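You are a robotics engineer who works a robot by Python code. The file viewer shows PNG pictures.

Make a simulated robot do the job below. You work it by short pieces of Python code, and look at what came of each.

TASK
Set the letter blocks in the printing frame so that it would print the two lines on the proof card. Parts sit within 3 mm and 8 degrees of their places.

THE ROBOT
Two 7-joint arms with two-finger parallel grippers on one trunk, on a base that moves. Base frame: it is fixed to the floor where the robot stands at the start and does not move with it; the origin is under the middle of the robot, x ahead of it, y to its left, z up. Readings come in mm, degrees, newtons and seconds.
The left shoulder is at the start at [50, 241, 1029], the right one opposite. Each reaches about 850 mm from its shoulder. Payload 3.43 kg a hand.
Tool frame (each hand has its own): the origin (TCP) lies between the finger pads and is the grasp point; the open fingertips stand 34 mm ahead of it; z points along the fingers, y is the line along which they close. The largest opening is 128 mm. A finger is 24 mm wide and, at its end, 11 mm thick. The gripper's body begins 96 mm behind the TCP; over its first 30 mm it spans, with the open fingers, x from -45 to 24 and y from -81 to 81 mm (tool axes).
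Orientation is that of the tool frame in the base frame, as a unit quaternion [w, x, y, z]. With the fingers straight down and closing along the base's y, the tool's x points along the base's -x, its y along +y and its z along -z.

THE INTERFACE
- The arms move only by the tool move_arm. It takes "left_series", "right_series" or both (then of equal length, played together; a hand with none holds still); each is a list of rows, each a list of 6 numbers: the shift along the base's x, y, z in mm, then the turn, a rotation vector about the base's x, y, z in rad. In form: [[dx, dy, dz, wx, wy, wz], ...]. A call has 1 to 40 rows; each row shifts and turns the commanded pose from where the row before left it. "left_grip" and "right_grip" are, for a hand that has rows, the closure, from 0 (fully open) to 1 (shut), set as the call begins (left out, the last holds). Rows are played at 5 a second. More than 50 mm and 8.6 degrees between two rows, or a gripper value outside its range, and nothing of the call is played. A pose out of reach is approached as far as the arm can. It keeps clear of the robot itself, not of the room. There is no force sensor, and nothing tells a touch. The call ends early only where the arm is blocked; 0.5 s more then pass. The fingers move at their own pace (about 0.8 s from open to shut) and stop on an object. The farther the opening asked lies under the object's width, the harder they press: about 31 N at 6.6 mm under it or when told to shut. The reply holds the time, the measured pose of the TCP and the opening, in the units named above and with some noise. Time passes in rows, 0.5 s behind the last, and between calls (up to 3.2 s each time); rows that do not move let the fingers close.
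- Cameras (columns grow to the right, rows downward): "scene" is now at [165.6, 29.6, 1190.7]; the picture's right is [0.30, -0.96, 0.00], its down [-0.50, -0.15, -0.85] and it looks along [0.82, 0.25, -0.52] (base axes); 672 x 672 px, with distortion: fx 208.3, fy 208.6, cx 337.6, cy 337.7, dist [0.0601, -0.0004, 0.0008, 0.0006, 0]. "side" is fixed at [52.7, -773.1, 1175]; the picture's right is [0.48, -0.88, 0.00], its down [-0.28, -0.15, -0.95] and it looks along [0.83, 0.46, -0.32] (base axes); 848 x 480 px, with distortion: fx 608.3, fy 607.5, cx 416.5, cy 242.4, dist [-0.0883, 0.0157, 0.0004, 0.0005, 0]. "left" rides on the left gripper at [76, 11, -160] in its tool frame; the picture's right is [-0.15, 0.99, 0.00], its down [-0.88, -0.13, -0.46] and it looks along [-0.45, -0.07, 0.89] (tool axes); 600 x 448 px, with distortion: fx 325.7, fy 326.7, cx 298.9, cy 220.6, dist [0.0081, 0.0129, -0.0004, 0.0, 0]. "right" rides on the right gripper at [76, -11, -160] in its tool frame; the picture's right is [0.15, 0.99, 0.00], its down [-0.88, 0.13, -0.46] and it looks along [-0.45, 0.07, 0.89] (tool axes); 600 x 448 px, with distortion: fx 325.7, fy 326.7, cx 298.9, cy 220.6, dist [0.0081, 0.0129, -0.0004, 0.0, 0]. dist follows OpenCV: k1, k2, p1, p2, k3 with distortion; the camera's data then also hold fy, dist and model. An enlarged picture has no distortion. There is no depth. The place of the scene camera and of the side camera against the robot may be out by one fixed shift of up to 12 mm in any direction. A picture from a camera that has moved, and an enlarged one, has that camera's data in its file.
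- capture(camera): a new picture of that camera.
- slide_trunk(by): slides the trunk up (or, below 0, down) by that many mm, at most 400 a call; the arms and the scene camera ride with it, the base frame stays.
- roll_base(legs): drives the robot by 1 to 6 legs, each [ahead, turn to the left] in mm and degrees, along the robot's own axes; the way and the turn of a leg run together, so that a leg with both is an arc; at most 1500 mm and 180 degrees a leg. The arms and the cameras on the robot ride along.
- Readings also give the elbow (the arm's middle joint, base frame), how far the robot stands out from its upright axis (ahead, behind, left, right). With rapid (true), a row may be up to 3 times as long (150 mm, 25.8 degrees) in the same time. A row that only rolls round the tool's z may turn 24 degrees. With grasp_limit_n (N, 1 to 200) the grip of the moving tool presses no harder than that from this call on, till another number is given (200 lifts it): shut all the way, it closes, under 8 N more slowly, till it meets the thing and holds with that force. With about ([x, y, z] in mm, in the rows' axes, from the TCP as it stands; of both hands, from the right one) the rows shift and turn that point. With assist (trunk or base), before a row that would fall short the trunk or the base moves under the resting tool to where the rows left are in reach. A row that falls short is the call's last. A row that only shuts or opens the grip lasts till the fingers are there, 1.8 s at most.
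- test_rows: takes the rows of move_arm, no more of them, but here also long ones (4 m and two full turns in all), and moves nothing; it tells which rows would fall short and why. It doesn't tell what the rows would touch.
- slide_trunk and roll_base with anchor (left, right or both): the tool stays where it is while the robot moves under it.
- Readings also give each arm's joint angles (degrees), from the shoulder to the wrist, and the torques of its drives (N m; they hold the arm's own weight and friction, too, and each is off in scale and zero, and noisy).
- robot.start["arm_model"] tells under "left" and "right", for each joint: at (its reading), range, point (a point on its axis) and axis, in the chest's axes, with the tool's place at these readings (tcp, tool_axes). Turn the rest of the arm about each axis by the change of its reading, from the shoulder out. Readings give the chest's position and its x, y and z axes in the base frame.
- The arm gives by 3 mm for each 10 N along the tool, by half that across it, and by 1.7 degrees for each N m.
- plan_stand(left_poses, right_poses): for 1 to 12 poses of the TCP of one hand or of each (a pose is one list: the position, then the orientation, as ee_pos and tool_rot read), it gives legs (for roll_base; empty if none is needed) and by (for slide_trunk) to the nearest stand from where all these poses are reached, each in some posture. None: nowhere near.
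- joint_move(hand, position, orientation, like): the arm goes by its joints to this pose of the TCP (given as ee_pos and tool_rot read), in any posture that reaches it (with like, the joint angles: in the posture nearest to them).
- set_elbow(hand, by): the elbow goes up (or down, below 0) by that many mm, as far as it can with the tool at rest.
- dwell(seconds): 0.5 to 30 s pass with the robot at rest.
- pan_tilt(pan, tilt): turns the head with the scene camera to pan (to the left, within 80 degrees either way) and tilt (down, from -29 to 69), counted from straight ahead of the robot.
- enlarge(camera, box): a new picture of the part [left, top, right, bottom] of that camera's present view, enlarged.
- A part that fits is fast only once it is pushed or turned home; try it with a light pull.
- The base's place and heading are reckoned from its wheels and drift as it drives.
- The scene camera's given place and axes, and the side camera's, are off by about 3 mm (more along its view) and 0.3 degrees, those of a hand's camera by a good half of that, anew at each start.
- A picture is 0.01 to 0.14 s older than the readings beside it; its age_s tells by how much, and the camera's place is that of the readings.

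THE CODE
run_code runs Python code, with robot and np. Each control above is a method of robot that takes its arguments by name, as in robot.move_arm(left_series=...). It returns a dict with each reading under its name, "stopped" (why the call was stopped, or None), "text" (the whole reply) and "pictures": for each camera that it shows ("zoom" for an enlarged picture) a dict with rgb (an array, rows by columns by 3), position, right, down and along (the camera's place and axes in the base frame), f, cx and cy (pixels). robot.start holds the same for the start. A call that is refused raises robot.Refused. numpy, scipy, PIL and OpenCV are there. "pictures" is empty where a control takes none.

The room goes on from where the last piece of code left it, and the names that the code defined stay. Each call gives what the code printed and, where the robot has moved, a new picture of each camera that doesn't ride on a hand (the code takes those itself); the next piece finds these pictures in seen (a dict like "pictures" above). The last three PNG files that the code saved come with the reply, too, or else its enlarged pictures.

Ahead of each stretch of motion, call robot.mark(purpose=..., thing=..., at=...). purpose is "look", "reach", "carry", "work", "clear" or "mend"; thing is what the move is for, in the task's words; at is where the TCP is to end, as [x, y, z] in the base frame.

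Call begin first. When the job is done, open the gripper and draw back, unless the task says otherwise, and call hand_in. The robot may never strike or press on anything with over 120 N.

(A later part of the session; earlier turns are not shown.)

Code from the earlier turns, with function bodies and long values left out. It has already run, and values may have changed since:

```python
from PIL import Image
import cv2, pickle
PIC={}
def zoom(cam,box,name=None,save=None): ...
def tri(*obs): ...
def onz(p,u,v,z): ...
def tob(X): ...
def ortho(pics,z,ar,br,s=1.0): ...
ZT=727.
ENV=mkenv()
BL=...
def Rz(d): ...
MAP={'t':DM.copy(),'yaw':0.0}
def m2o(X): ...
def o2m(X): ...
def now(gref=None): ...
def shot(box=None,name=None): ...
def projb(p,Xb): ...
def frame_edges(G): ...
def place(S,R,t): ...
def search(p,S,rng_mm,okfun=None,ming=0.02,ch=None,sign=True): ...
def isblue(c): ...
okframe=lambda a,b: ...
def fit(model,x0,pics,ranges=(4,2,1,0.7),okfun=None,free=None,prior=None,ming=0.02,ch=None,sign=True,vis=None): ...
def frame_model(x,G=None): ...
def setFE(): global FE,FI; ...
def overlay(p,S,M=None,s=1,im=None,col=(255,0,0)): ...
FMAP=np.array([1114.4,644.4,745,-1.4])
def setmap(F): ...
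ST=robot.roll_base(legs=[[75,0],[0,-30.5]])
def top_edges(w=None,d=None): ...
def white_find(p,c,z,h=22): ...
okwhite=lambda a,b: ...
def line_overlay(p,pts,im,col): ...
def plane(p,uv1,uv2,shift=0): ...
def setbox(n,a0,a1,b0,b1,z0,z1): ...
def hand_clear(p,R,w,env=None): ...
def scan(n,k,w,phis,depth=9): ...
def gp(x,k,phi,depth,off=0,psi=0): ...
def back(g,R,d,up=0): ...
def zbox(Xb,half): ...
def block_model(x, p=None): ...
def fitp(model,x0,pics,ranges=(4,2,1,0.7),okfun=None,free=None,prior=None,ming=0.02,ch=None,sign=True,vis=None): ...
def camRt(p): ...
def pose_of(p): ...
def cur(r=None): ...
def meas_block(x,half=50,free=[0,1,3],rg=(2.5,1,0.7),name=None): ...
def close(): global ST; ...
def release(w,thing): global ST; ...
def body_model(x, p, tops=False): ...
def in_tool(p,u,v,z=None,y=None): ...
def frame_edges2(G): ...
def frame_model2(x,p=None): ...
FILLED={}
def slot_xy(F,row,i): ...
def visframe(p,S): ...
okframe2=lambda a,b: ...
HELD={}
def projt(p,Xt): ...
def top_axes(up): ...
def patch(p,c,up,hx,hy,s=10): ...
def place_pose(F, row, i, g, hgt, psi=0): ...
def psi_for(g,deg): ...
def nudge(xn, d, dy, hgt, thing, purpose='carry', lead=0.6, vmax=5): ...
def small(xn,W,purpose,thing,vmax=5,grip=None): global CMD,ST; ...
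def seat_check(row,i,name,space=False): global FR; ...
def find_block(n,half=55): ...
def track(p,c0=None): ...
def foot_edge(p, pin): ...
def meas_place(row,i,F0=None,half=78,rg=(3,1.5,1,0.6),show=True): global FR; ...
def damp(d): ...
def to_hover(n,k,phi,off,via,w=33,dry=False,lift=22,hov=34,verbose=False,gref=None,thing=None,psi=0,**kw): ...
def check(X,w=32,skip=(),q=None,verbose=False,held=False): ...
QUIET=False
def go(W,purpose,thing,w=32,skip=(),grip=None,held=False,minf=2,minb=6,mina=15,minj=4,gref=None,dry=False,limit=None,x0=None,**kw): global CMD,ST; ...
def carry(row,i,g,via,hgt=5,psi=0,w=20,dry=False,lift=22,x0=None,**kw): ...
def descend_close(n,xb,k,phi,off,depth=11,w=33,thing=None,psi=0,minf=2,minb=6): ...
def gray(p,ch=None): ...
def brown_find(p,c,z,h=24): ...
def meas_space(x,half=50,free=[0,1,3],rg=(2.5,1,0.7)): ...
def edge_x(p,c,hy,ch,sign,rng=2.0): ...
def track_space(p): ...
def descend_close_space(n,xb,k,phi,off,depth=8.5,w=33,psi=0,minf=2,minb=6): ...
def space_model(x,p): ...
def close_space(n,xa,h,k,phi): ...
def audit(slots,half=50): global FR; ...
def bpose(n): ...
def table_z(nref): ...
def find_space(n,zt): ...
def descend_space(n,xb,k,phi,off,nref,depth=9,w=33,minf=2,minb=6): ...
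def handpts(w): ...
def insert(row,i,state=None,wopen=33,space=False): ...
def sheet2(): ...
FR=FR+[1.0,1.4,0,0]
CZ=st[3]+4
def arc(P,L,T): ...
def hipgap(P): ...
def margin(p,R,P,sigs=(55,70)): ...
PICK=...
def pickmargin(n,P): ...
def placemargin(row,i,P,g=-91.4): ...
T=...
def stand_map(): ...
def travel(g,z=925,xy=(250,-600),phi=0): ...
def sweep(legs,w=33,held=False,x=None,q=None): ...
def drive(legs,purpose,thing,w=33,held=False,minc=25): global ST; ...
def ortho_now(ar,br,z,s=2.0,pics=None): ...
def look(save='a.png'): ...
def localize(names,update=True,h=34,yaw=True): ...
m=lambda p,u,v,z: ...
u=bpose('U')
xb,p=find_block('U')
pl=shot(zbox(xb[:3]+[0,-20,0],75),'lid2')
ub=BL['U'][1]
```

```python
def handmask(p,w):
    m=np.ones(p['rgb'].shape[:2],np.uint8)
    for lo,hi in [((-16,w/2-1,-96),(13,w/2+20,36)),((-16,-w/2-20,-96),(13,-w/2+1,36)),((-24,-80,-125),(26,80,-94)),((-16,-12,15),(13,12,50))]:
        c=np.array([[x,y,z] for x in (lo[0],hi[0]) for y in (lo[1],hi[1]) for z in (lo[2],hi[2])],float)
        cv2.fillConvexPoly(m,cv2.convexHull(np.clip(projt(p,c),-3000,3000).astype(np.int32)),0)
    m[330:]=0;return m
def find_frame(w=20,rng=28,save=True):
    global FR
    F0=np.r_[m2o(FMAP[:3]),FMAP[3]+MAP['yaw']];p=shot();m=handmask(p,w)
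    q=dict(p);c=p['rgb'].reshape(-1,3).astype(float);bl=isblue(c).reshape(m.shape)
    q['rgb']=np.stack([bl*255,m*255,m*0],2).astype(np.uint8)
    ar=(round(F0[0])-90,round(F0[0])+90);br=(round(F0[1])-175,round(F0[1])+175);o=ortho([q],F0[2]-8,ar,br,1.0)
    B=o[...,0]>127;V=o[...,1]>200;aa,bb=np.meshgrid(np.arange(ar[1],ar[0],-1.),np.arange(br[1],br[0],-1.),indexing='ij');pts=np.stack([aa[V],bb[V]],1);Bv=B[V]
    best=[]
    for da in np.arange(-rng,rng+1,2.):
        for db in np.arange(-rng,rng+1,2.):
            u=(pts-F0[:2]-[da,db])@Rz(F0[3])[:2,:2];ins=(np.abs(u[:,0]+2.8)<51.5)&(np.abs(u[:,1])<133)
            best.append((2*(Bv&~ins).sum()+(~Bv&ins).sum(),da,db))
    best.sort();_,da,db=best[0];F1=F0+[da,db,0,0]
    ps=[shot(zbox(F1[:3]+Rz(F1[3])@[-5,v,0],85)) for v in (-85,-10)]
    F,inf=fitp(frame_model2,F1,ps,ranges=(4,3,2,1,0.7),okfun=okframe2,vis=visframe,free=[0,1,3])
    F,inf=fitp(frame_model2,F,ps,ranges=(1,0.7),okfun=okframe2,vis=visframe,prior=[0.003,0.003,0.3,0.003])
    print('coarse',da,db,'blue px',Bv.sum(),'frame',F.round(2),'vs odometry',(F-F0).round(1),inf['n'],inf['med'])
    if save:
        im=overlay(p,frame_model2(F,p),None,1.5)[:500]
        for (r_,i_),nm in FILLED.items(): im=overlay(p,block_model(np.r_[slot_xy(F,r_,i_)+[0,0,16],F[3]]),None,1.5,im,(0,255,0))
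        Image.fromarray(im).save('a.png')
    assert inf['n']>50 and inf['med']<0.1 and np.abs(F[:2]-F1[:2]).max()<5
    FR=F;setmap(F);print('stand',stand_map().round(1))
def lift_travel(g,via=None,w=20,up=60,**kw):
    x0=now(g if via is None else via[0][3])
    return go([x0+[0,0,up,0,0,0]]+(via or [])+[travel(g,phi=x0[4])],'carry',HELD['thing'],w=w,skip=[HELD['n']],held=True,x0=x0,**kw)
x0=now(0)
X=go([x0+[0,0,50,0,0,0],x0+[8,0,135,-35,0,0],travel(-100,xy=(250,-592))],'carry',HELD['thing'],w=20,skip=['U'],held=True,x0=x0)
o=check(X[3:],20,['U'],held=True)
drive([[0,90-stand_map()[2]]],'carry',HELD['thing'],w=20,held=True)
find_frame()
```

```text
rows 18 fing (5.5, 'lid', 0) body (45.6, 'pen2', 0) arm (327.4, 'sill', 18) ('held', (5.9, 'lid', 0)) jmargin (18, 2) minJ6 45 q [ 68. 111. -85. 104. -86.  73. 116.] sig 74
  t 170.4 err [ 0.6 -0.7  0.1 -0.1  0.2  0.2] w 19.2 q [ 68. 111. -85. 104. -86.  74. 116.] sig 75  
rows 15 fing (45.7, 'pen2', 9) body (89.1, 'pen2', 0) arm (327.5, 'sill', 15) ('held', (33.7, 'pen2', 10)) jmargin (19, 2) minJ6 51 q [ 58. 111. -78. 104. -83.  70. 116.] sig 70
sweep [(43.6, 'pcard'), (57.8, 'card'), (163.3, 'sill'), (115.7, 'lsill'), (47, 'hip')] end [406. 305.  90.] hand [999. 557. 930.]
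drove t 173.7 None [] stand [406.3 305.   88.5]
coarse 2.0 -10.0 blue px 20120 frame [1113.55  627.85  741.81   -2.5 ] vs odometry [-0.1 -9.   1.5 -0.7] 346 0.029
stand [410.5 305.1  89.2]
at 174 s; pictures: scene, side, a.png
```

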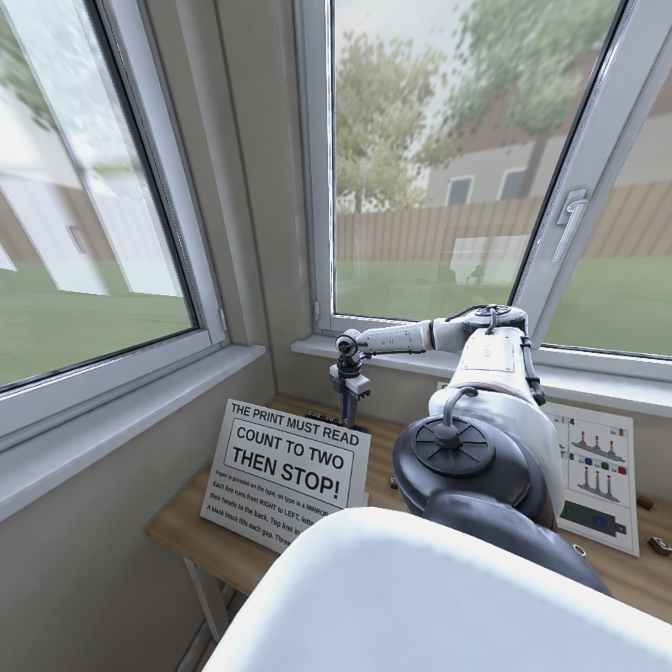

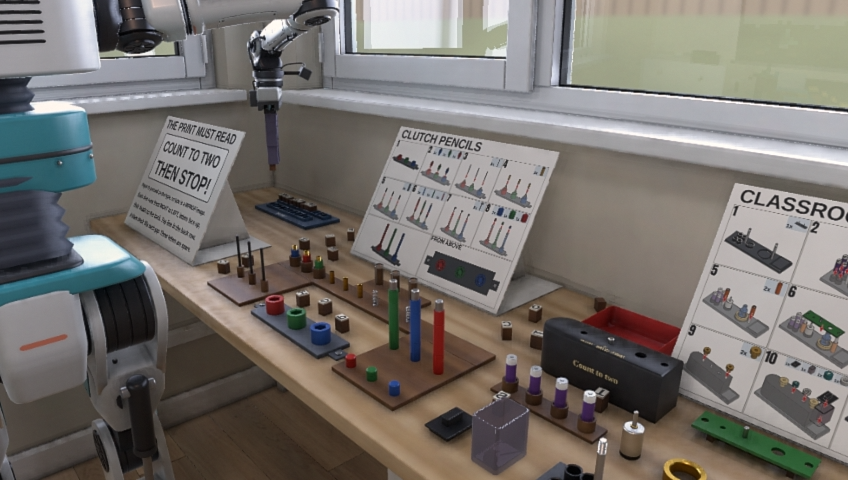

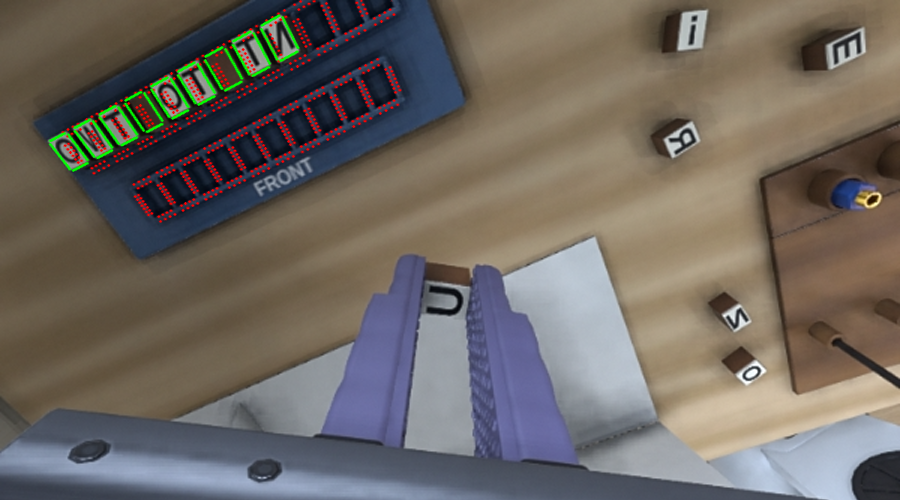

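```python
def carry(row,i,g,via,hgt=5,psi=0,w=20,dry=False,lift=22,x0=None,bias=0,minf=0.5,**kw):
    x0=now(via[0][3]) if x0 is None else x0
    gP=place_pose(FR,row,i,g,hgt,psi);gP[1]+=bias
    dv=np.array(via[-1][:2])-gP[:2];dv=dv/np.linalg.norm(dv)
    Wp=([x0+[0,0,lift,0,0,0]] if lift else [])+via+[gP+[dv[0]*16,dv[1]*16,27,0,0,0],gP+[0,0,17,0,0,0],gP]
    X=go(Wp,'carry',HELD['thing'],w=w,skip=[HELD['n']],held=True,x0=x0,vend=0.07,dry=True if dry else 'silent')
    global QUIET
    QUIET=not dry;o=check(X[2:-4],w,[HELD['n']],held=True);QUIET=False
    if dry: return X
    assert o[3][0]>1.5,('held block clearance',o[3])
    return go(Wp,'carry',HELD['thing'],w=w,skip=[HELD['n']],held=True,x0=x0,vend=0.07,minf=minf,**kw)
FR[2]=740.5;setmap(FR);g=FR[3]-90
X=carry('B',2,g,[[1070,552,850,-72,0,0]],psi=psi_for(g,1),lift=0,bias=-1,x0=now(-35),hgt=6)
ok=insert('B',2)
```

```text
rows 17 fing (6.9, 'set_B3', 17) body (14.9, 'sill', 16) arm (34.1, 'sill', 17) ('held', (6.6, 'rowB', 17)) jmargin (19, 7) minJ6 56 q [  61.   87. -100.   57.  -69.   56.  145.] sig 55
  t 177.5 err [-0.1  2.3  0.6  0.3  0.1 -0.1] w 19.2 q [ 57.  87. -96.  57. -69.  57. 145.] sig 55  
frame [1114.75  629.4   740.73   -2.39] 148 0.04 | hand [-4.22 -0.41 24.83] slip [-0.    0.    0.02] 0.1 foot (-0.0, 1.15) | OFF [-1.57 -0.49  6.31] yaw 0.18 tilt [0.08 0.87]
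frame [1116.6   628.79  739.05   -2.47] 117 0.035 | hand [-4.15 -0.41 24.62] slip [ 0.07 -0.   -0.21] 0.1 foot (-0.05, 1.15) | OFF [-0.46 -1.15  1.09] yaw 0.15 tilt [0.14 0.89]
frame [1116.61  628.57  740.8    -2.44] 138 0.042 | hand [-4.23 -0.41 24.87] slip [-0.08  0.01  0.25] 0.1 foot (-0.0, 1.23) | OFF [-0.2   0.16  0.78] yaw 0.19 tilt [0.   0.98]
frame [1115.08  629.59  739.71   -2.38] 111 0.029 | hand [-4.23 -0.42 24.87] slip [-0.   -0.01 -0.  ] 0.1 foot (0.4, 1.0) | OFF [-0.09 -0.04 -2.57] yaw 0.18 tilt [0.12 0.98]
frame [1115.11  628.99  740.47   -2.38] 115 0.026 | hand [-4.25 -0.41 24.9 ] slip [-0.02  0.01  0.03] 0.1 foot (-1.65, 1.04) | OFF [ 0.38 -0.46 -7.17] yaw 0.12 tilt [0.17 0.91]
opened 33.0
seated U offset [ 0.69 -0.48 15.79] yaw -0.38 60 0.032
at 181 s; pictures: scene, side, a.png
```

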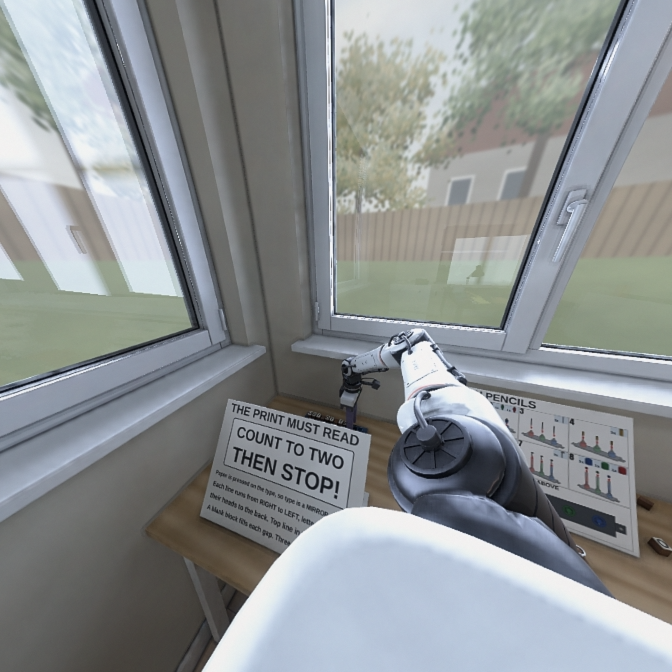

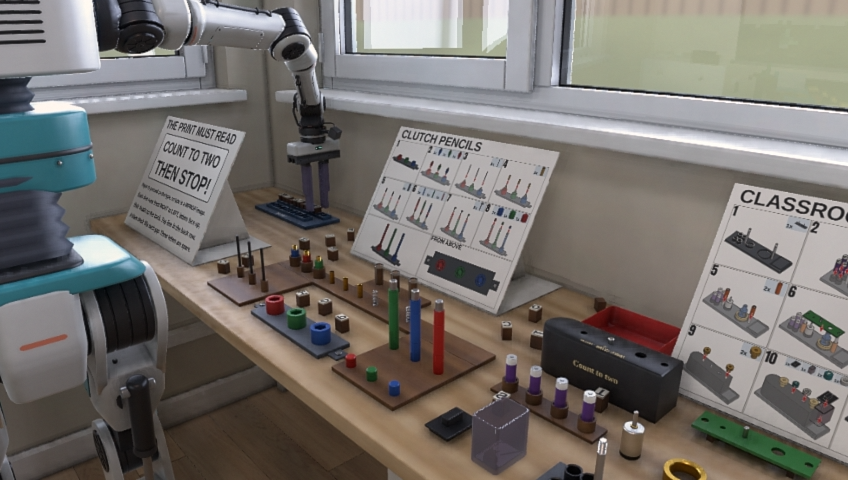

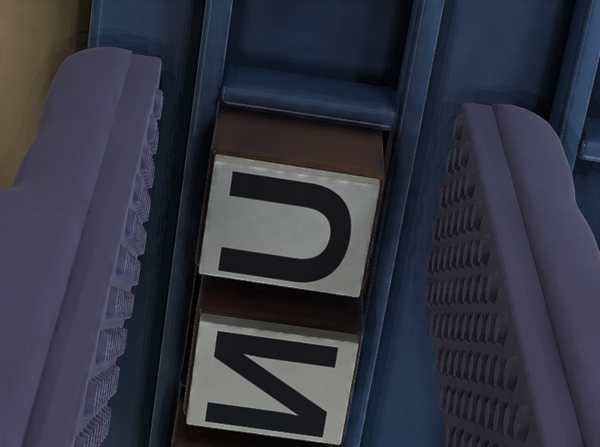

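```python
import inspect
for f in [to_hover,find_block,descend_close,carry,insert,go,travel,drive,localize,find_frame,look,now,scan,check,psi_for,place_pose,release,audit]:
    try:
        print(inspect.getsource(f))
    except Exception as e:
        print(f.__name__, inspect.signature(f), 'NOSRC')
print(FR, FILLED)
for k,v in BL.items(): print(k,v)
print(stand_map())
```

```text
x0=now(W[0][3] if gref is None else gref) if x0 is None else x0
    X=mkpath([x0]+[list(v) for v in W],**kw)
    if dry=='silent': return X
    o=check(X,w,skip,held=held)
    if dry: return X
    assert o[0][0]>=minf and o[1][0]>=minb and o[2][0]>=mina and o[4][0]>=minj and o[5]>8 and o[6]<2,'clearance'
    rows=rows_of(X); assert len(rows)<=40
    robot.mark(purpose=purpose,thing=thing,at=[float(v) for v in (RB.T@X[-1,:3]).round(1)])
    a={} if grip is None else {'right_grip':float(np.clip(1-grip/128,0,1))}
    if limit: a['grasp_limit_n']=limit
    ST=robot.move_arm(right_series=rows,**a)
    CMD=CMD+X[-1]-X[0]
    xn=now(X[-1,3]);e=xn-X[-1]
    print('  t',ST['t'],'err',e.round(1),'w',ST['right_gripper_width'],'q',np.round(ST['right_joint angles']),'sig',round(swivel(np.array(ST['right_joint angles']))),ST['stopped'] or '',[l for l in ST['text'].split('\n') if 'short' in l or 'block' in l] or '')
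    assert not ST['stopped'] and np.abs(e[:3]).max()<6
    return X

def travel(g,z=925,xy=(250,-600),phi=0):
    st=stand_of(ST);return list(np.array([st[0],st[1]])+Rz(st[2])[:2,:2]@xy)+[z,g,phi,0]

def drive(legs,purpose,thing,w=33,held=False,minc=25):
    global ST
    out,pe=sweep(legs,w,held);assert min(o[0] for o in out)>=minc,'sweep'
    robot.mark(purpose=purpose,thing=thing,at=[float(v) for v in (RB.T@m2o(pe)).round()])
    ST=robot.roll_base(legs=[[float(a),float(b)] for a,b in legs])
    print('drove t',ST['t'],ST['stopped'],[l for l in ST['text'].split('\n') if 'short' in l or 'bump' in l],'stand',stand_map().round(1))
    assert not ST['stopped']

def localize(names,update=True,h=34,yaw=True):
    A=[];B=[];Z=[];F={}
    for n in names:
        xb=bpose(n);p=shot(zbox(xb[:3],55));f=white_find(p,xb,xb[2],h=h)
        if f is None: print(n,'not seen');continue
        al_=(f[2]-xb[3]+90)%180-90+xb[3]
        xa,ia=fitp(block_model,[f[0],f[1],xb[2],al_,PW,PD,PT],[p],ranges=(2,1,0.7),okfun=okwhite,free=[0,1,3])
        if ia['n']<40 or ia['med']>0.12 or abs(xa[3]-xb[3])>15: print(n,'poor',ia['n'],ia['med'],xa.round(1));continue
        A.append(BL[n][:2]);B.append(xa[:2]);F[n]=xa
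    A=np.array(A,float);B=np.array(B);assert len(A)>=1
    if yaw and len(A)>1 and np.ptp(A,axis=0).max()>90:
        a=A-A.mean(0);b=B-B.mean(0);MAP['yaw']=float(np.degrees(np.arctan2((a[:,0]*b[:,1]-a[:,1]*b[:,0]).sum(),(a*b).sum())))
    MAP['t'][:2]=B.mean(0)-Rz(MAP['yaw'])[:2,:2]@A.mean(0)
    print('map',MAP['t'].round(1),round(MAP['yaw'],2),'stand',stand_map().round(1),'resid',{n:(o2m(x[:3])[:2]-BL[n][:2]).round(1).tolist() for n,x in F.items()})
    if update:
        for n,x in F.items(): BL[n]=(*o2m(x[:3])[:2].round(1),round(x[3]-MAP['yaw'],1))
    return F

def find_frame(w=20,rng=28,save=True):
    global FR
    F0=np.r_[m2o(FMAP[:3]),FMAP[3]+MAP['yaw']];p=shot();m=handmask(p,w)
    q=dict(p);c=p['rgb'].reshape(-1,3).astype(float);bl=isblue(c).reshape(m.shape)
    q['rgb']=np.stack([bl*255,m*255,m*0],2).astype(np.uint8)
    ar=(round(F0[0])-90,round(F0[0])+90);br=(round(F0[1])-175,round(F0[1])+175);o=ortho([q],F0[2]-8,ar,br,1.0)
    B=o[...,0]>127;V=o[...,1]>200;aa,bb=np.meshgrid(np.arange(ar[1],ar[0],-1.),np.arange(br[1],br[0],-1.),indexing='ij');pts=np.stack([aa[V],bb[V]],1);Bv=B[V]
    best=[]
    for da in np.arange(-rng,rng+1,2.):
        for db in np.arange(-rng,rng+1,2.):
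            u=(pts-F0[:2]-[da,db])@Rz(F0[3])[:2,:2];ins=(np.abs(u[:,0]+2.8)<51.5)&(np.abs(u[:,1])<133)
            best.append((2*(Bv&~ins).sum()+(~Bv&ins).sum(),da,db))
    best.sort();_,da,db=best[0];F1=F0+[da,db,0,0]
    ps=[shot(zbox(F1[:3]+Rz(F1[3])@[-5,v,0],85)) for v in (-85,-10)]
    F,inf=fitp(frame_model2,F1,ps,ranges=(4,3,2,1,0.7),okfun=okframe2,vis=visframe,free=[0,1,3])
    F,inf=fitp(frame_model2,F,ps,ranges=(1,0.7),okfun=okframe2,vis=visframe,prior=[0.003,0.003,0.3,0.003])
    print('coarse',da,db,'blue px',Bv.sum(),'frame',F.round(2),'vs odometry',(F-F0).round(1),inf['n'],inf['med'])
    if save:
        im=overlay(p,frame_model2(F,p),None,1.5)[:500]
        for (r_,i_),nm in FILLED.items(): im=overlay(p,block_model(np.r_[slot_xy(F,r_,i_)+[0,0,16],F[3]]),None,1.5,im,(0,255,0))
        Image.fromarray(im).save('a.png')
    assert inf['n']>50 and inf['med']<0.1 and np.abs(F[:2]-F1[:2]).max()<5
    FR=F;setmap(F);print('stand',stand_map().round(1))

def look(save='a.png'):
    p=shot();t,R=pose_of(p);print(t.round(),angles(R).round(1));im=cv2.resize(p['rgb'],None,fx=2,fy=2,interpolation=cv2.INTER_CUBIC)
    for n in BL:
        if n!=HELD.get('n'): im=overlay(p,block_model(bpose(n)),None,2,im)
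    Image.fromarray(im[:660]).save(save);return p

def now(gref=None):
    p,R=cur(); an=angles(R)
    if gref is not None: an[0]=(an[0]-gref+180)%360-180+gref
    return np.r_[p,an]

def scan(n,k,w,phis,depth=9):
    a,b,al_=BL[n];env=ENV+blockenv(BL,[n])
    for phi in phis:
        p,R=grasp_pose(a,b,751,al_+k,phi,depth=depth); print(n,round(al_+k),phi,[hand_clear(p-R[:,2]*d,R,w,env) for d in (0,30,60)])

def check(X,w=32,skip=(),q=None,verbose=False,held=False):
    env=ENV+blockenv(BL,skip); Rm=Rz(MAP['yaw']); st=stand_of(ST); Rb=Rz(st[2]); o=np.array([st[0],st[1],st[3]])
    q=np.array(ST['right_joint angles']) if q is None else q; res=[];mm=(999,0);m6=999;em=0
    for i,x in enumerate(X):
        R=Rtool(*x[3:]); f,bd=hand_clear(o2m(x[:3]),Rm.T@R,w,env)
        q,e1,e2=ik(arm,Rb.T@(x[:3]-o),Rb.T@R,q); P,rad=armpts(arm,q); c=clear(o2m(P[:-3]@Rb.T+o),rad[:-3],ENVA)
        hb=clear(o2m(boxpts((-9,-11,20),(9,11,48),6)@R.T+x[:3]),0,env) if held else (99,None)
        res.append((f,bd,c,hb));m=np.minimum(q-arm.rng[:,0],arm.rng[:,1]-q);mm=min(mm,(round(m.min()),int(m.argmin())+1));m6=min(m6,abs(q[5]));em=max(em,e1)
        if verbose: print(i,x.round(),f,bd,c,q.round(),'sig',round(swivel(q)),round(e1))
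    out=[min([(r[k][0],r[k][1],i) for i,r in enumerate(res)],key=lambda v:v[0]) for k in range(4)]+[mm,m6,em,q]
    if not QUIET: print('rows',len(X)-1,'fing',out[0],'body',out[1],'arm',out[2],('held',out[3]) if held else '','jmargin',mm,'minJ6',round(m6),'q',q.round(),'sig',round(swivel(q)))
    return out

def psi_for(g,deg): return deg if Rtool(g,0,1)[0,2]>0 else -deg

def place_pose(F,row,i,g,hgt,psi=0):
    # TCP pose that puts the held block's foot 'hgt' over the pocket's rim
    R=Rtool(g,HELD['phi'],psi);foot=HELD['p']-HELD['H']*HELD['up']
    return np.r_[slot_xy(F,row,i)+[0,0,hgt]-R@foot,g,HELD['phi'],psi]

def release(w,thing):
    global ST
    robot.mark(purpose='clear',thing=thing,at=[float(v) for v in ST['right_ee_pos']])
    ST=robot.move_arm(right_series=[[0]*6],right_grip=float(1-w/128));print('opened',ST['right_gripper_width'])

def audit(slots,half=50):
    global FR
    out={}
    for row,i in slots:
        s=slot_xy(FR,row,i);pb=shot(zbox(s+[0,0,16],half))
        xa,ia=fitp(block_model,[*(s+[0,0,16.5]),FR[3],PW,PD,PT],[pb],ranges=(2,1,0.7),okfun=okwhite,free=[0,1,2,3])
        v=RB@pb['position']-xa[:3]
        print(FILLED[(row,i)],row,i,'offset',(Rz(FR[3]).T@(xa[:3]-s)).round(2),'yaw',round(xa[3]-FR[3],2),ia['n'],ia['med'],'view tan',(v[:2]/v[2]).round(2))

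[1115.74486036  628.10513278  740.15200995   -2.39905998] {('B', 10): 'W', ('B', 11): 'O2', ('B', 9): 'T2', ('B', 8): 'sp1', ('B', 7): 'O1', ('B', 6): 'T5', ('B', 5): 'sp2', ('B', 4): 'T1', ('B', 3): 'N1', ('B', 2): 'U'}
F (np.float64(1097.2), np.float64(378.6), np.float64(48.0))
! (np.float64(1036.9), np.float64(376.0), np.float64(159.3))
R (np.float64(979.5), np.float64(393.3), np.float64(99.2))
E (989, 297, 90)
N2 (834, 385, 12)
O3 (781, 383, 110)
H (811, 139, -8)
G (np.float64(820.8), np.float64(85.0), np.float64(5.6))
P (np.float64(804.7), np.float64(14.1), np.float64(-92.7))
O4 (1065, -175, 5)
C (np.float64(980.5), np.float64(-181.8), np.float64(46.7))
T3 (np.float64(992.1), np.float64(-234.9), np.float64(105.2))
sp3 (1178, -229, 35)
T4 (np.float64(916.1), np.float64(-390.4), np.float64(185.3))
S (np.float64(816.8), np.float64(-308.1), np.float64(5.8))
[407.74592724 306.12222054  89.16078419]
at 181 s; pictures: none, as the robot has not moved
```

```python
print(PICK, CZ)
for e in ENV:
    if not e[0].startswith('set_'): print(e[0],e[1],[np.round(v,1).tolist() if np.ndim(v)<2 else round(np.degrees(np.arctan2(v[1,0],v[0,0])),1) for v in e[2:]])
P=stand_map()
for L,T in [(0,-45),(0,-50),(-40,-45),(-60,-45),(-80,-40),(-100,-35),(-100,-40),(-130,-30)]:
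    Q=arc(P,L,T);print(L,T,Q.round(),round(hipgap(Q)),[(n,round(pickmargin(n,Q))) for n in ('O4','C')])
print(ST['right_joint angles'],now(-92))
```

```text
{'U': (-90, 0), 'O4': (-90, 0), 'C': (-90, 0), 'T3': (-90, 0), 'T4': (180, 0), 'sp3': (0, -26), 'S': (90, 0), 'H': (90, 0), 'P': (90, 0), 'N2': (-90, 0), 'O3': (-90, -8), 'E': (-90, 0), '!': (-90, 0)} 1213.4
wall b [[1317.5, -400.0, 505.0], np.float64(0.0), [82.5, 1600.0, 505.0]]
sill b [[1293.5, -570.0, 1021.5], np.float64(0.0), [106.5, 1430.0, 15.5]]
pier b [[1324.0, 1007.5, 1500.0], np.float64(0.0), [76.0, 192.5, 500.0]]
window b [[1355.0, -400.0, 1500.0], np.float64(0.0), [45.0, 1600.0, 500.0]]
lwall b [[200.0, 1097.5, 1000.0], np.float64(0.0), [1200.0, 102.5, 1000.0]]
lsill b [[329.0, 1072.5, 1022.5], np.float64(0.0), [829.0, 127.5, 14.5]]
card b [[818.5, 665.0, 859.0], np.float64(0.0), [151.6, 207.0, 3.0]]
cardfoot b [[839.5, 665.0, 726.0], np.float64(0.0), [95.5, 207.0, 4.0]]
cardfin b [[865.0, 665.0, 818.0], np.float64(180.0), [105.9, 120.0, 26.0]]
pcard b [[1106.5, 82.5, 859.0], np.float64(0.0), [152.6, 210.5, 3.0]]
pfoot b [[1127.0, 82.5, 726.0], np.float64(0.0), [97.0, 210.5, 4.0]]
pfin b [[1167.5, 82.5, 803.5], np.float64(0.0), [47.5, 127.5, 76.5]]
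ccard b [[1092.5, -692.5, 859.0], np.float64(0.0), [152.1, 257.5, 3.0]]
cover b [[965.0, -376.5, 762.0], np.float64(0.0), [27.0, 81.5, 35.0]]
cover2 c [[965.0, -295.0, 727.0], 27, 797]
knob c [[965.0, -368.0, 727.0], 5, 805]
tray b [[1092.5, -341.0, 745.0], np.float64(0.0), [52.5, 69.0, 18.0]]
pen0 c [[821.0, -97.0, 727.0], 7.5, 845]
pen1 c [[821.0, -145.0, 727.0], 7.5, 845]
pen2 c [[821.0, -193.0, 727.0], 7.5, 845]
btn0 c [[746.0, -97.0, 727.0], 7, 748]
btn1 c [[746.0, -145.0, 727.0], 7, 748]
btn2 c [[746.0, -193.0, 727.0], 7, 748]
penplate b [[820.0, -141.0, 727.5], np.float64(0.0), [102.0, 73.0, 5.5]]
strip b [[902.5, 66.5, 727.5], np.float64(0.0), [22.5, 280.5, 5.5]]
leadplate b [[803.5, 277.0, 727.5], np.float64(0.0), [81.5, 70.0, 5.5]]
capplate b [[954.0, 60.0, 727.5], np.float64(0.0), [34.0, 75.0, 5.5]]
holder b [[751.0, 61.5, 730.0], np.float64(0.0), [29.0, 106.5, 8.0]]
cup0 c [[752.0, 133.0, 727.0], 16.5, 759]
cup1 c [[752.0, 63.5, 727.0], 16.5, 759]
cup2 c [[752.0, -6.4, 727.0], 16.5, 759]
lead0 c [[786.0, 322.5, 727.0], 3, 819]
leadh0 c [[786.0, 322.5, 727.0], 7, 752]
lead1 c [[786.0, 273.5, 727.0], 3, 819]
leadh1 c [[786.0, 273.5, 727.0], 7, 752]
lead2 c [[786.0, 225.6, 727.0], 3, 819]
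leadh2 c [[786.0, 225.6, 727.0], 7, 752]
chuck0 c [[900.0, 303.6, 727.0], 9, 778]
chuckh0 c [[900.0, 303.6, 727.0], 13, 752]
chuck1 c [[900.0, 260.0, 727.0], 9, 778]
chuckh1 c [[900.0, 260.0, 727.0], 13, 752]
chuck2 c [[900.0, 215.5, 727.0], 9, 778]
chuckh2 c [[900.0, 215.5, 727.0], 13, 752]
small0 c [[898.0, 171.7, 727.0], 5, 761]
small1 c [[898.0, 128.0, 727.0], 5, 761]
small2 c [[898.0, 84.0, 727.0], 5, 761]
small3 c [[898.0, 39.5, 727.0], 5, 761]
small4 c [[898.0, -5.0, 727.0], 5, 761]
small5 c [[898.0, -49.0, 727.0], 5, 761]
cap0 c [[962.0, 108.0, 727.0], 8, 773]
cap1 c [[962.0, 60.4, 727.0], 8, 773]
cap2 c [[962.0, 12.4, 727.0], 8, 773]
batt0 c [[862.0, -285.5, 727.0], 8, 783]
batth0 c [[862.0, -285.5, 727.0], 12, 748]
batt1 c [[862.0, -325.2, 727.0], 8, 783]
batth1 c [[862.0, -325.2, 727.0], 12, 748]
batt2 c [[862.0, -365.2, 727.0], 8, 783]
batth2 c [[862.0, -365.2, 727.0], 12, 748]
batt3 c [[862.0, -405.4, 727.0], 8, 783]
batth3 c [[862.0, -405.4, 727.0], 12, 748]
battplate b [[862.5, -345.0, 727.5], np.float64(0.0), [17.5, 80.0, 5.5]]
clearbox b [[747.5, -364.5, 759.5], np.float64(0.0), [27.5, 21.5, 32.5]]
lid b [[748.0, -291.9, 731.5], np.float64(0.0), [28.0, 21.0, 4.5]]
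lidknob b [[748.0, -291.9, 737.5], np.float64(0.0), [14.0, 6.0, 10.5]]
motor c [[859.0, -465.0, 727.0], 13, 770]
motorpin c [[859.0, -465.0, 727.0], 3, 787]
rod c [[744.0, -489.0, 727.0], 4, 822]
frame b [[1112.5, 644.5, 729.0], np.float64(0.0), [52.5, 133.5, 7.0]]
rowB b [[1136.5, 643.5, 736.0], np.float64(0.0), [15.5, 118.5, 9.0]]
rowF b [[1093.0, 644.5, 736.0], np.float64(0.0), [15.0, 98.5, 9.0]]
0 -45 [408. 306.  44.] 62 [('O4', 0), ('C', 8)]
0 -50 [408. 306.  39.] 70 [('O4', 0), ('C', 4)]
-40 -45 [392. 270.  44.] 77 [('O4', 8), ('C', 9)]
-60 -45 [385. 252.  44.] 85 [('O4', 10), ('C', 10)]
-80 -40 [380. 233.  49.] 83 [('O4', -1), ('C', 12)]
-100 -35 [377. 213.  54.] 81 [('O4', 6), ('C', 14)]
-100 -40 [373. 215.  49.] 90 [('O4', 0), ('C', 13)]
-130 -30 [373. 182.  59.] 82 [('O4', 0), ('C', 15)]
[55.1, 85.0, -96.6, 54.5, -66.2, 54.8, 142.8] [1133.85768623  553.82606095  781.58952217  -92.23984546    0.18681269    0.94136744]
at 181 s; pictures: none, as the robot has not moved
```

```python
x0=now(-92)
W=[x0+[0,0,24,0,0,0],[1085,530,840,-78,0,0],travel(-40,xy=(250,-592))]
print(np.round(W[-1]))
X=go(W,'reach','',x0=x0,dry=True)
o=check(X,33)
sweep([[-60,-45]],33,x=X[-1],q=o[-1])
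```

```text
[1003.  533.  925.  -40.    0.    0.]
rows 11 fing (4.0, 'set_B2', 0) body (14.1, 'sill', 0) arm (32.4, 'sill', 0)  jmargin (27, 7) minJ6 55 q [ 63. 111. -82. 104. -85.  72. 121.] sig 72
rows 11 fing (4.5, 'set_B2', 0) body (14.1, 'sill', 0) arm (32.4, 'sill', 0)  jmargin (27, 7) minJ6 55 q [ 63. 111. -82. 104. -85.  72. 121.] sig 72
sweep [(43.5, 'pcard'), (57.9, 'card'), (166.8, 'sill'), (259.3, 'lsill'), (50, 'hip')] end [385. 252.  44.] hand [976.   2. 930.]
at 181 s; pictures: none, as the robot has not moved
```

```python
go(W,'reach','letter block O',x0=x0,minf=0.5)
drive([[-60,-45]],'reach','letter block O')
HELD.clear();p=look()
```

```text
rows 11 fing (4.0, 'set_B2', 0) body (14.1, 'sill', 0) arm (32.4, 'sill', 0)  jmargin (27, 7) minJ6 55 q [ 63. 111. -82. 104. -85.  72. 121.] sig 72
  t 183.8 err [ 0.  -1.6  1.2 -0.1 -0.2  0.2] w 33.0 q [ 65. 111. -82. 105. -85.  72. 122.] sig 73  
sweep [(44.4, 'pcard'), (58.0, 'card'), (167.5, 'sill'), (258.4, 'lsill'), (50, 'hip')] end [384. 252.  44.] hand [976.   0. 931.]
drove t 186.2 None [] stand [386.  253.2  44.8]
[971.  -3. 924.] [-84.7  -0.1   0.2]
at 186 s; pictures: scene, side, a.png
```

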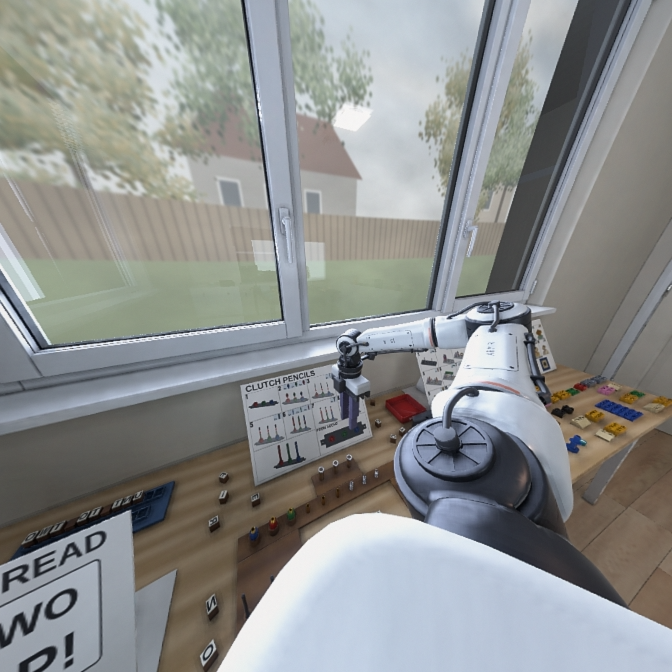

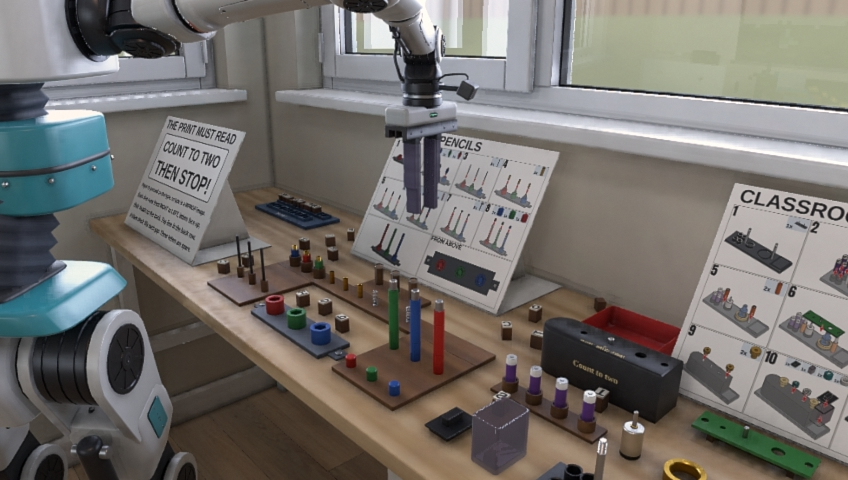

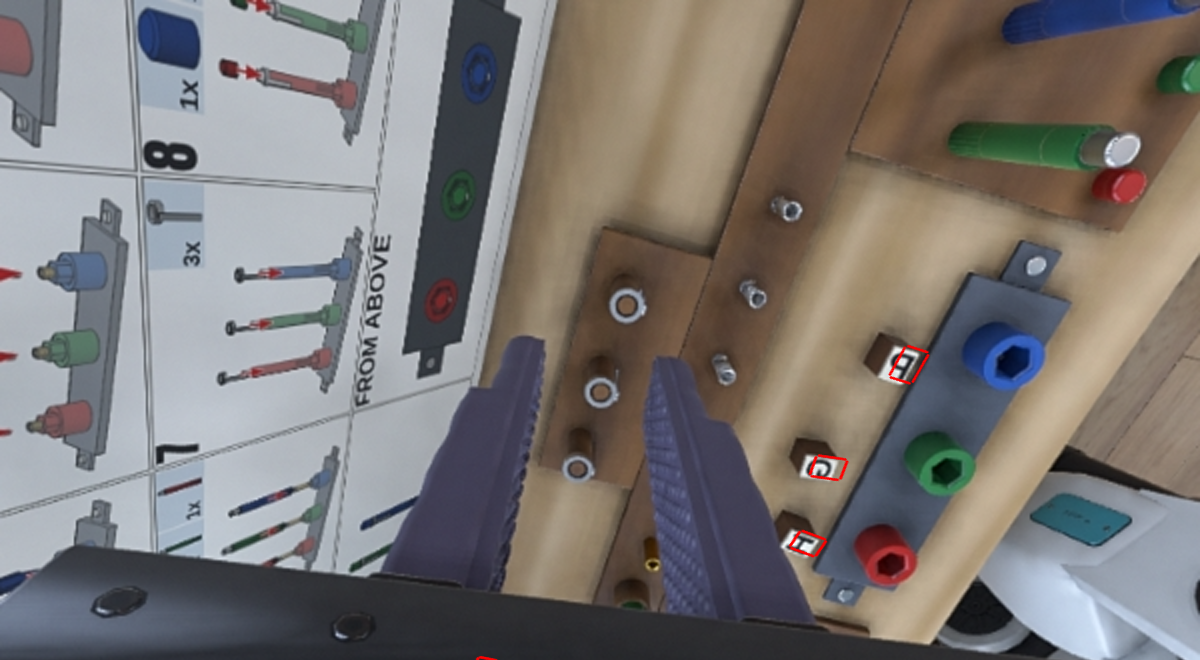

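```python
F=localize(['P','G'],update=False)
F=localize(['P','G','H'],update=False)
print(MAP)
X=to_hover('O4',-90,0,4.6,[[985,-110,895,-85,0,0]],lift=0,dry=True,verbose=True)
```

```text
map [-5.1  5.3 -4.8] -1.0 stand [381.4 251.1  44.8] resid {'P': [-0.1, -0.0], 'G': [0.1, 0.0]}
map [-5.1  4.5 -4.8] -0.94 stand [381.7 251.5  44.7] resid {'P': [-0.1, 0.0], 'G': [0.2, 0.0], 'H': [-0.1, -0.0]}
{'t': array([-5.14918412,  4.47751307, -4.84799005]), 'yaw': -0.9405973730653452}
rows 11 fing (18.9, 'pcard', 7) body (20.3, 'pcard', 8) arm (99.7, 'pcard', 11)  jmargin (24, 3) minJ6 55 q [  54.   81. -123.   32.  -27.   55.   61.] sig 23
0 [971.  -3. 924. -85.  -0.   0.] (102.0, 'pcard') (130.8, 'pcard') (230.2, 'sill') [ 65. 111. -82. 104. -85.  72. 122.] sig 73 0
1 [972. -26. 922. -85.  -0.   0.] (99.7, 'pcard') (128.4, 'pcard') (228.8, 'sill') [ 65. 113. -84. 102. -84.  71. 118.] sig 71 0
2 [980. -89. 904. -85.  -0.   0.] (83.3, 'pcard') (111.6, 'pcard') (214.5, 'sill') [ 65. 114. -89.  93. -80.  67. 106.] sig 67 0
3 [1011. -151.  869.  -85.    0.    0.] (39.2, 'pcard') (68.2, 'pcard') (171.2, 'sill') [ 66. 108. -98.  74. -73.  63.  91.] sig 61 0
4 [1054. -190.  819.  -86.    0.    0.] (32.5, 'pcard') (20.3, 'pcard') (112.9, 'sill') [  67.   92. -114.   45.  -53.   59.   72.] sig 45 0
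5 [1057. -193.  774.  -86.    0.    0.] (35.1, 'pcard') (21.6, 'pcard') (102.7, 'pcard') [  57.   82. -123.   33.  -29.   56.   62.] sig 25 0
rows 5 fing (32.5, 'pcard', 4) body (20.3, 'pcard', 4) arm (102.7, 'pcard', 5)  jmargin (24, 3) minJ6 56 q [  57.   82. -123.   33.  -29.   56.   62.] sig 25
at 186 s; pictures: 862_zoom.png, 864_zoom.png, 866_zoom.png
```

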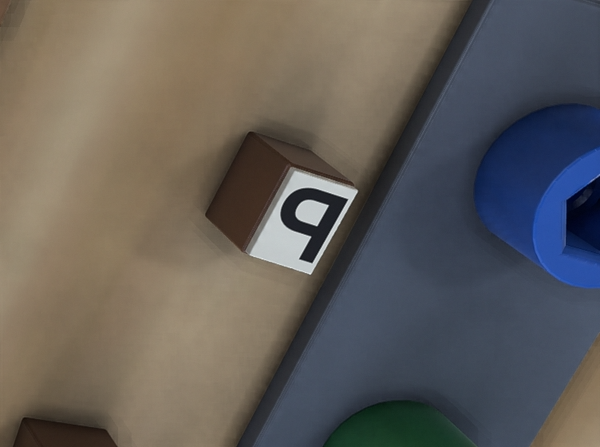

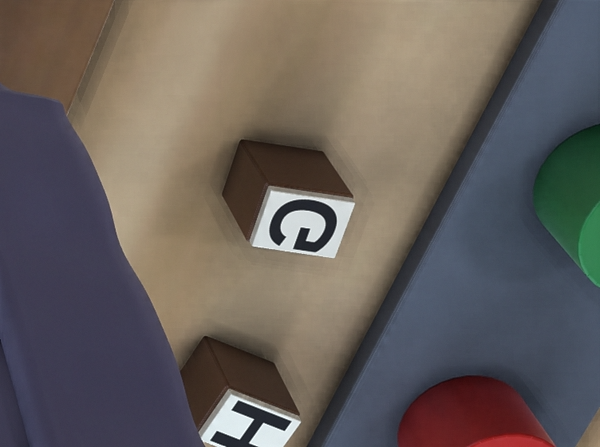

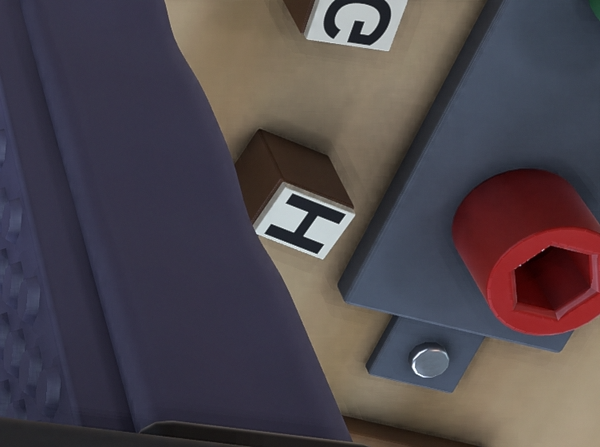

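```python
X=to_hover('O4',-90,0,4.6,[[990,-135,890,-85,0,0]],lift=0,minf=15,minb=15)
xb,p=find_block('O4');Image.fromarray(np.hstack([p['rgb'][:447],shot()['rgb'][:447]])).save('a.png')
```

```text
rows 10 fing (23.3, 'O4', 10) body (20.4, 'pcard', 9) arm (105.7, 'sill', 10)  jmargin (27, 3) minJ6 58 q [  66.   88. -120.   40.  -43.   58.   68.] sig 37
  t 188.8 err [-1.8 -0.5  1.5  0.2  0.4  0. ] w 33.0 q [  63.   89. -116.   41.  -44.   58.   68.] sig 39  
found O4 [1055.76 -188.88  746.66    7.89] vs map [-1.1 -0.9  1.   3.8] 60 0.013
at 189 s; pictures: scene, side, a.png
```

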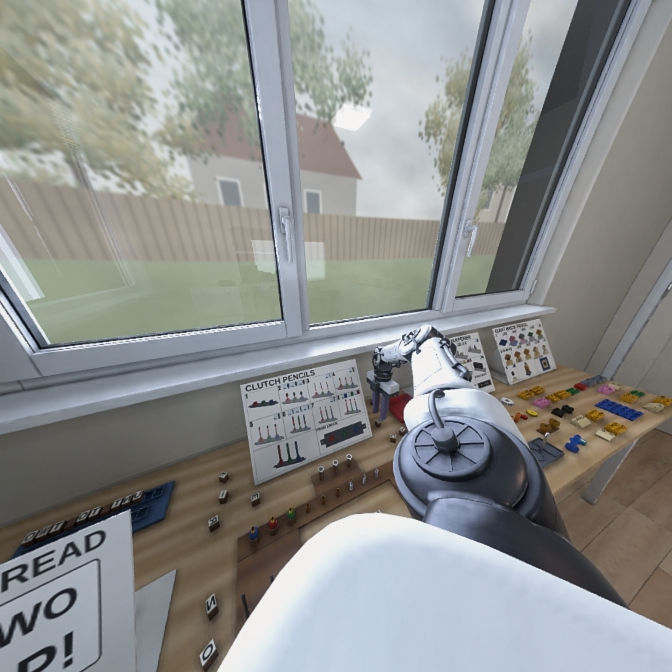

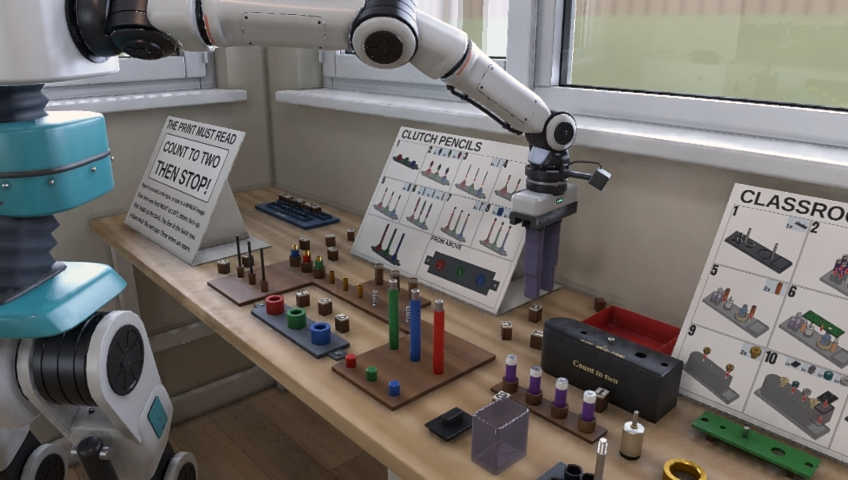

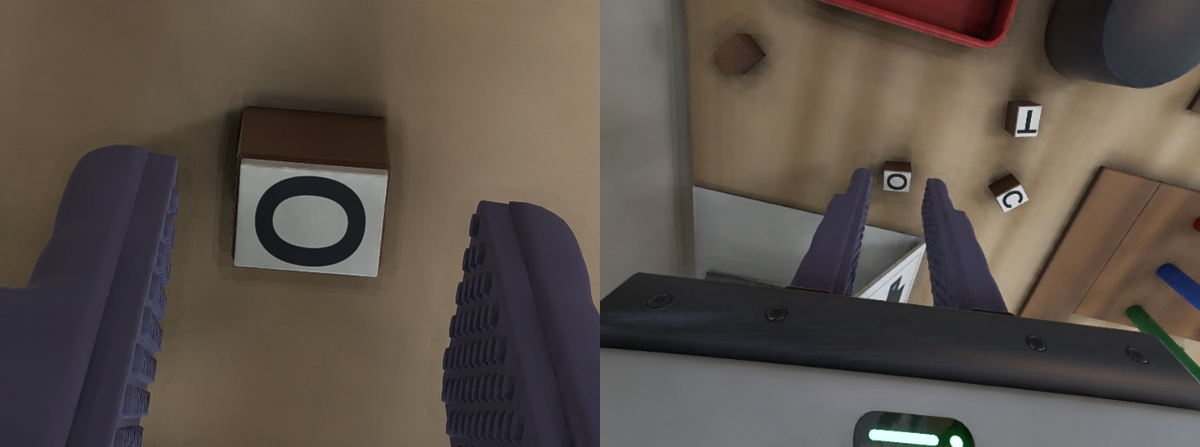

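```python
xbO=xb.copy()
xc,pc=find_block('C');xt,pt=find_block('T3')
xs,i_,ps=find_space('sp3',xb[2]-24)
print(BL['sp3'])
PIC['O4hover']=shot()
Image.fromarray(np.hstack([pc['rgb'][:447],pt['rgb'][:447],overlay(ps,space_model(xs,ps),i_['M'][0],1)[:447]])).save('a.png')
```

```text
found C [ 971.25 -194.46  746.71   45.54] vs map [-1.  -1.1  1.1 -0.2] 60 0.036
found T3 [ 981.81 -247.5   746.58  104.13] vs map [-1.1 -0.8  0.9 -0.1] 60 0.006
0 [1168.7  -244.36  742.66   47.4 ] 60 0.071
90 [1172.18 -244.29  742.66  137.19] 27 0.025
(np.float64(1177.8), np.float64(-229.5), np.float64(48.3))
at 189 s; pictures: a.png
```

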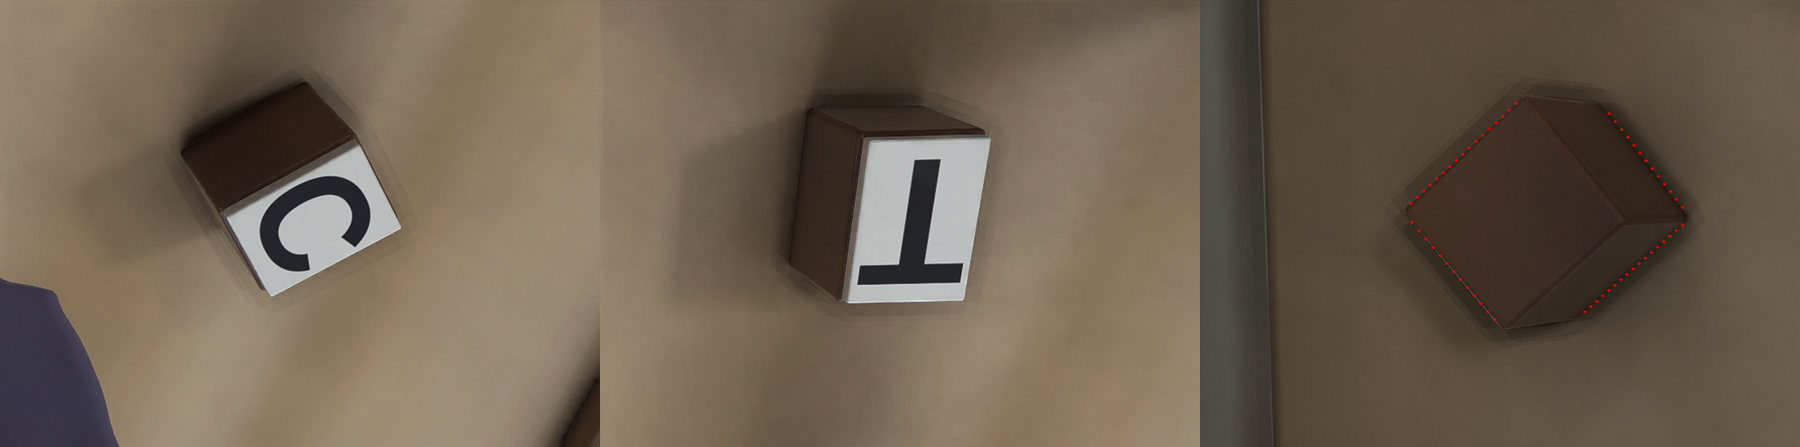

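```python
ok=descend_close('O4',xbO,-90,0,4.6);print(ok)
```

```text
rows 4 fing (33.8, 'pcard', 4) body (18.0, 'pcard', 4) arm (101.1, 'pcard', 4)  jmargin (27, 3) minJ6 56 q [  53.   81. -120.   32.  -29.   56.   58.] sig 25
  t 190.9 err [ 2.2  0.4  0.6 -0.2 -0.1  0.2] w 33.0 q [  53.   81. -119.   32.  -30.   56.   58.] sig 26  
block [1056.69 -189.12  746.34    7.93   14.13   18.92    2.  ] 60 0.022 in tool [-4.2   1.38 23.87]
closed, width 19.3
held at [-3.14 -0.52 22.79] 0.07 foot (-0.25, 0.19) (0.7, 0.21)
True
at 192 s; pictures: scene, side, a.png
```

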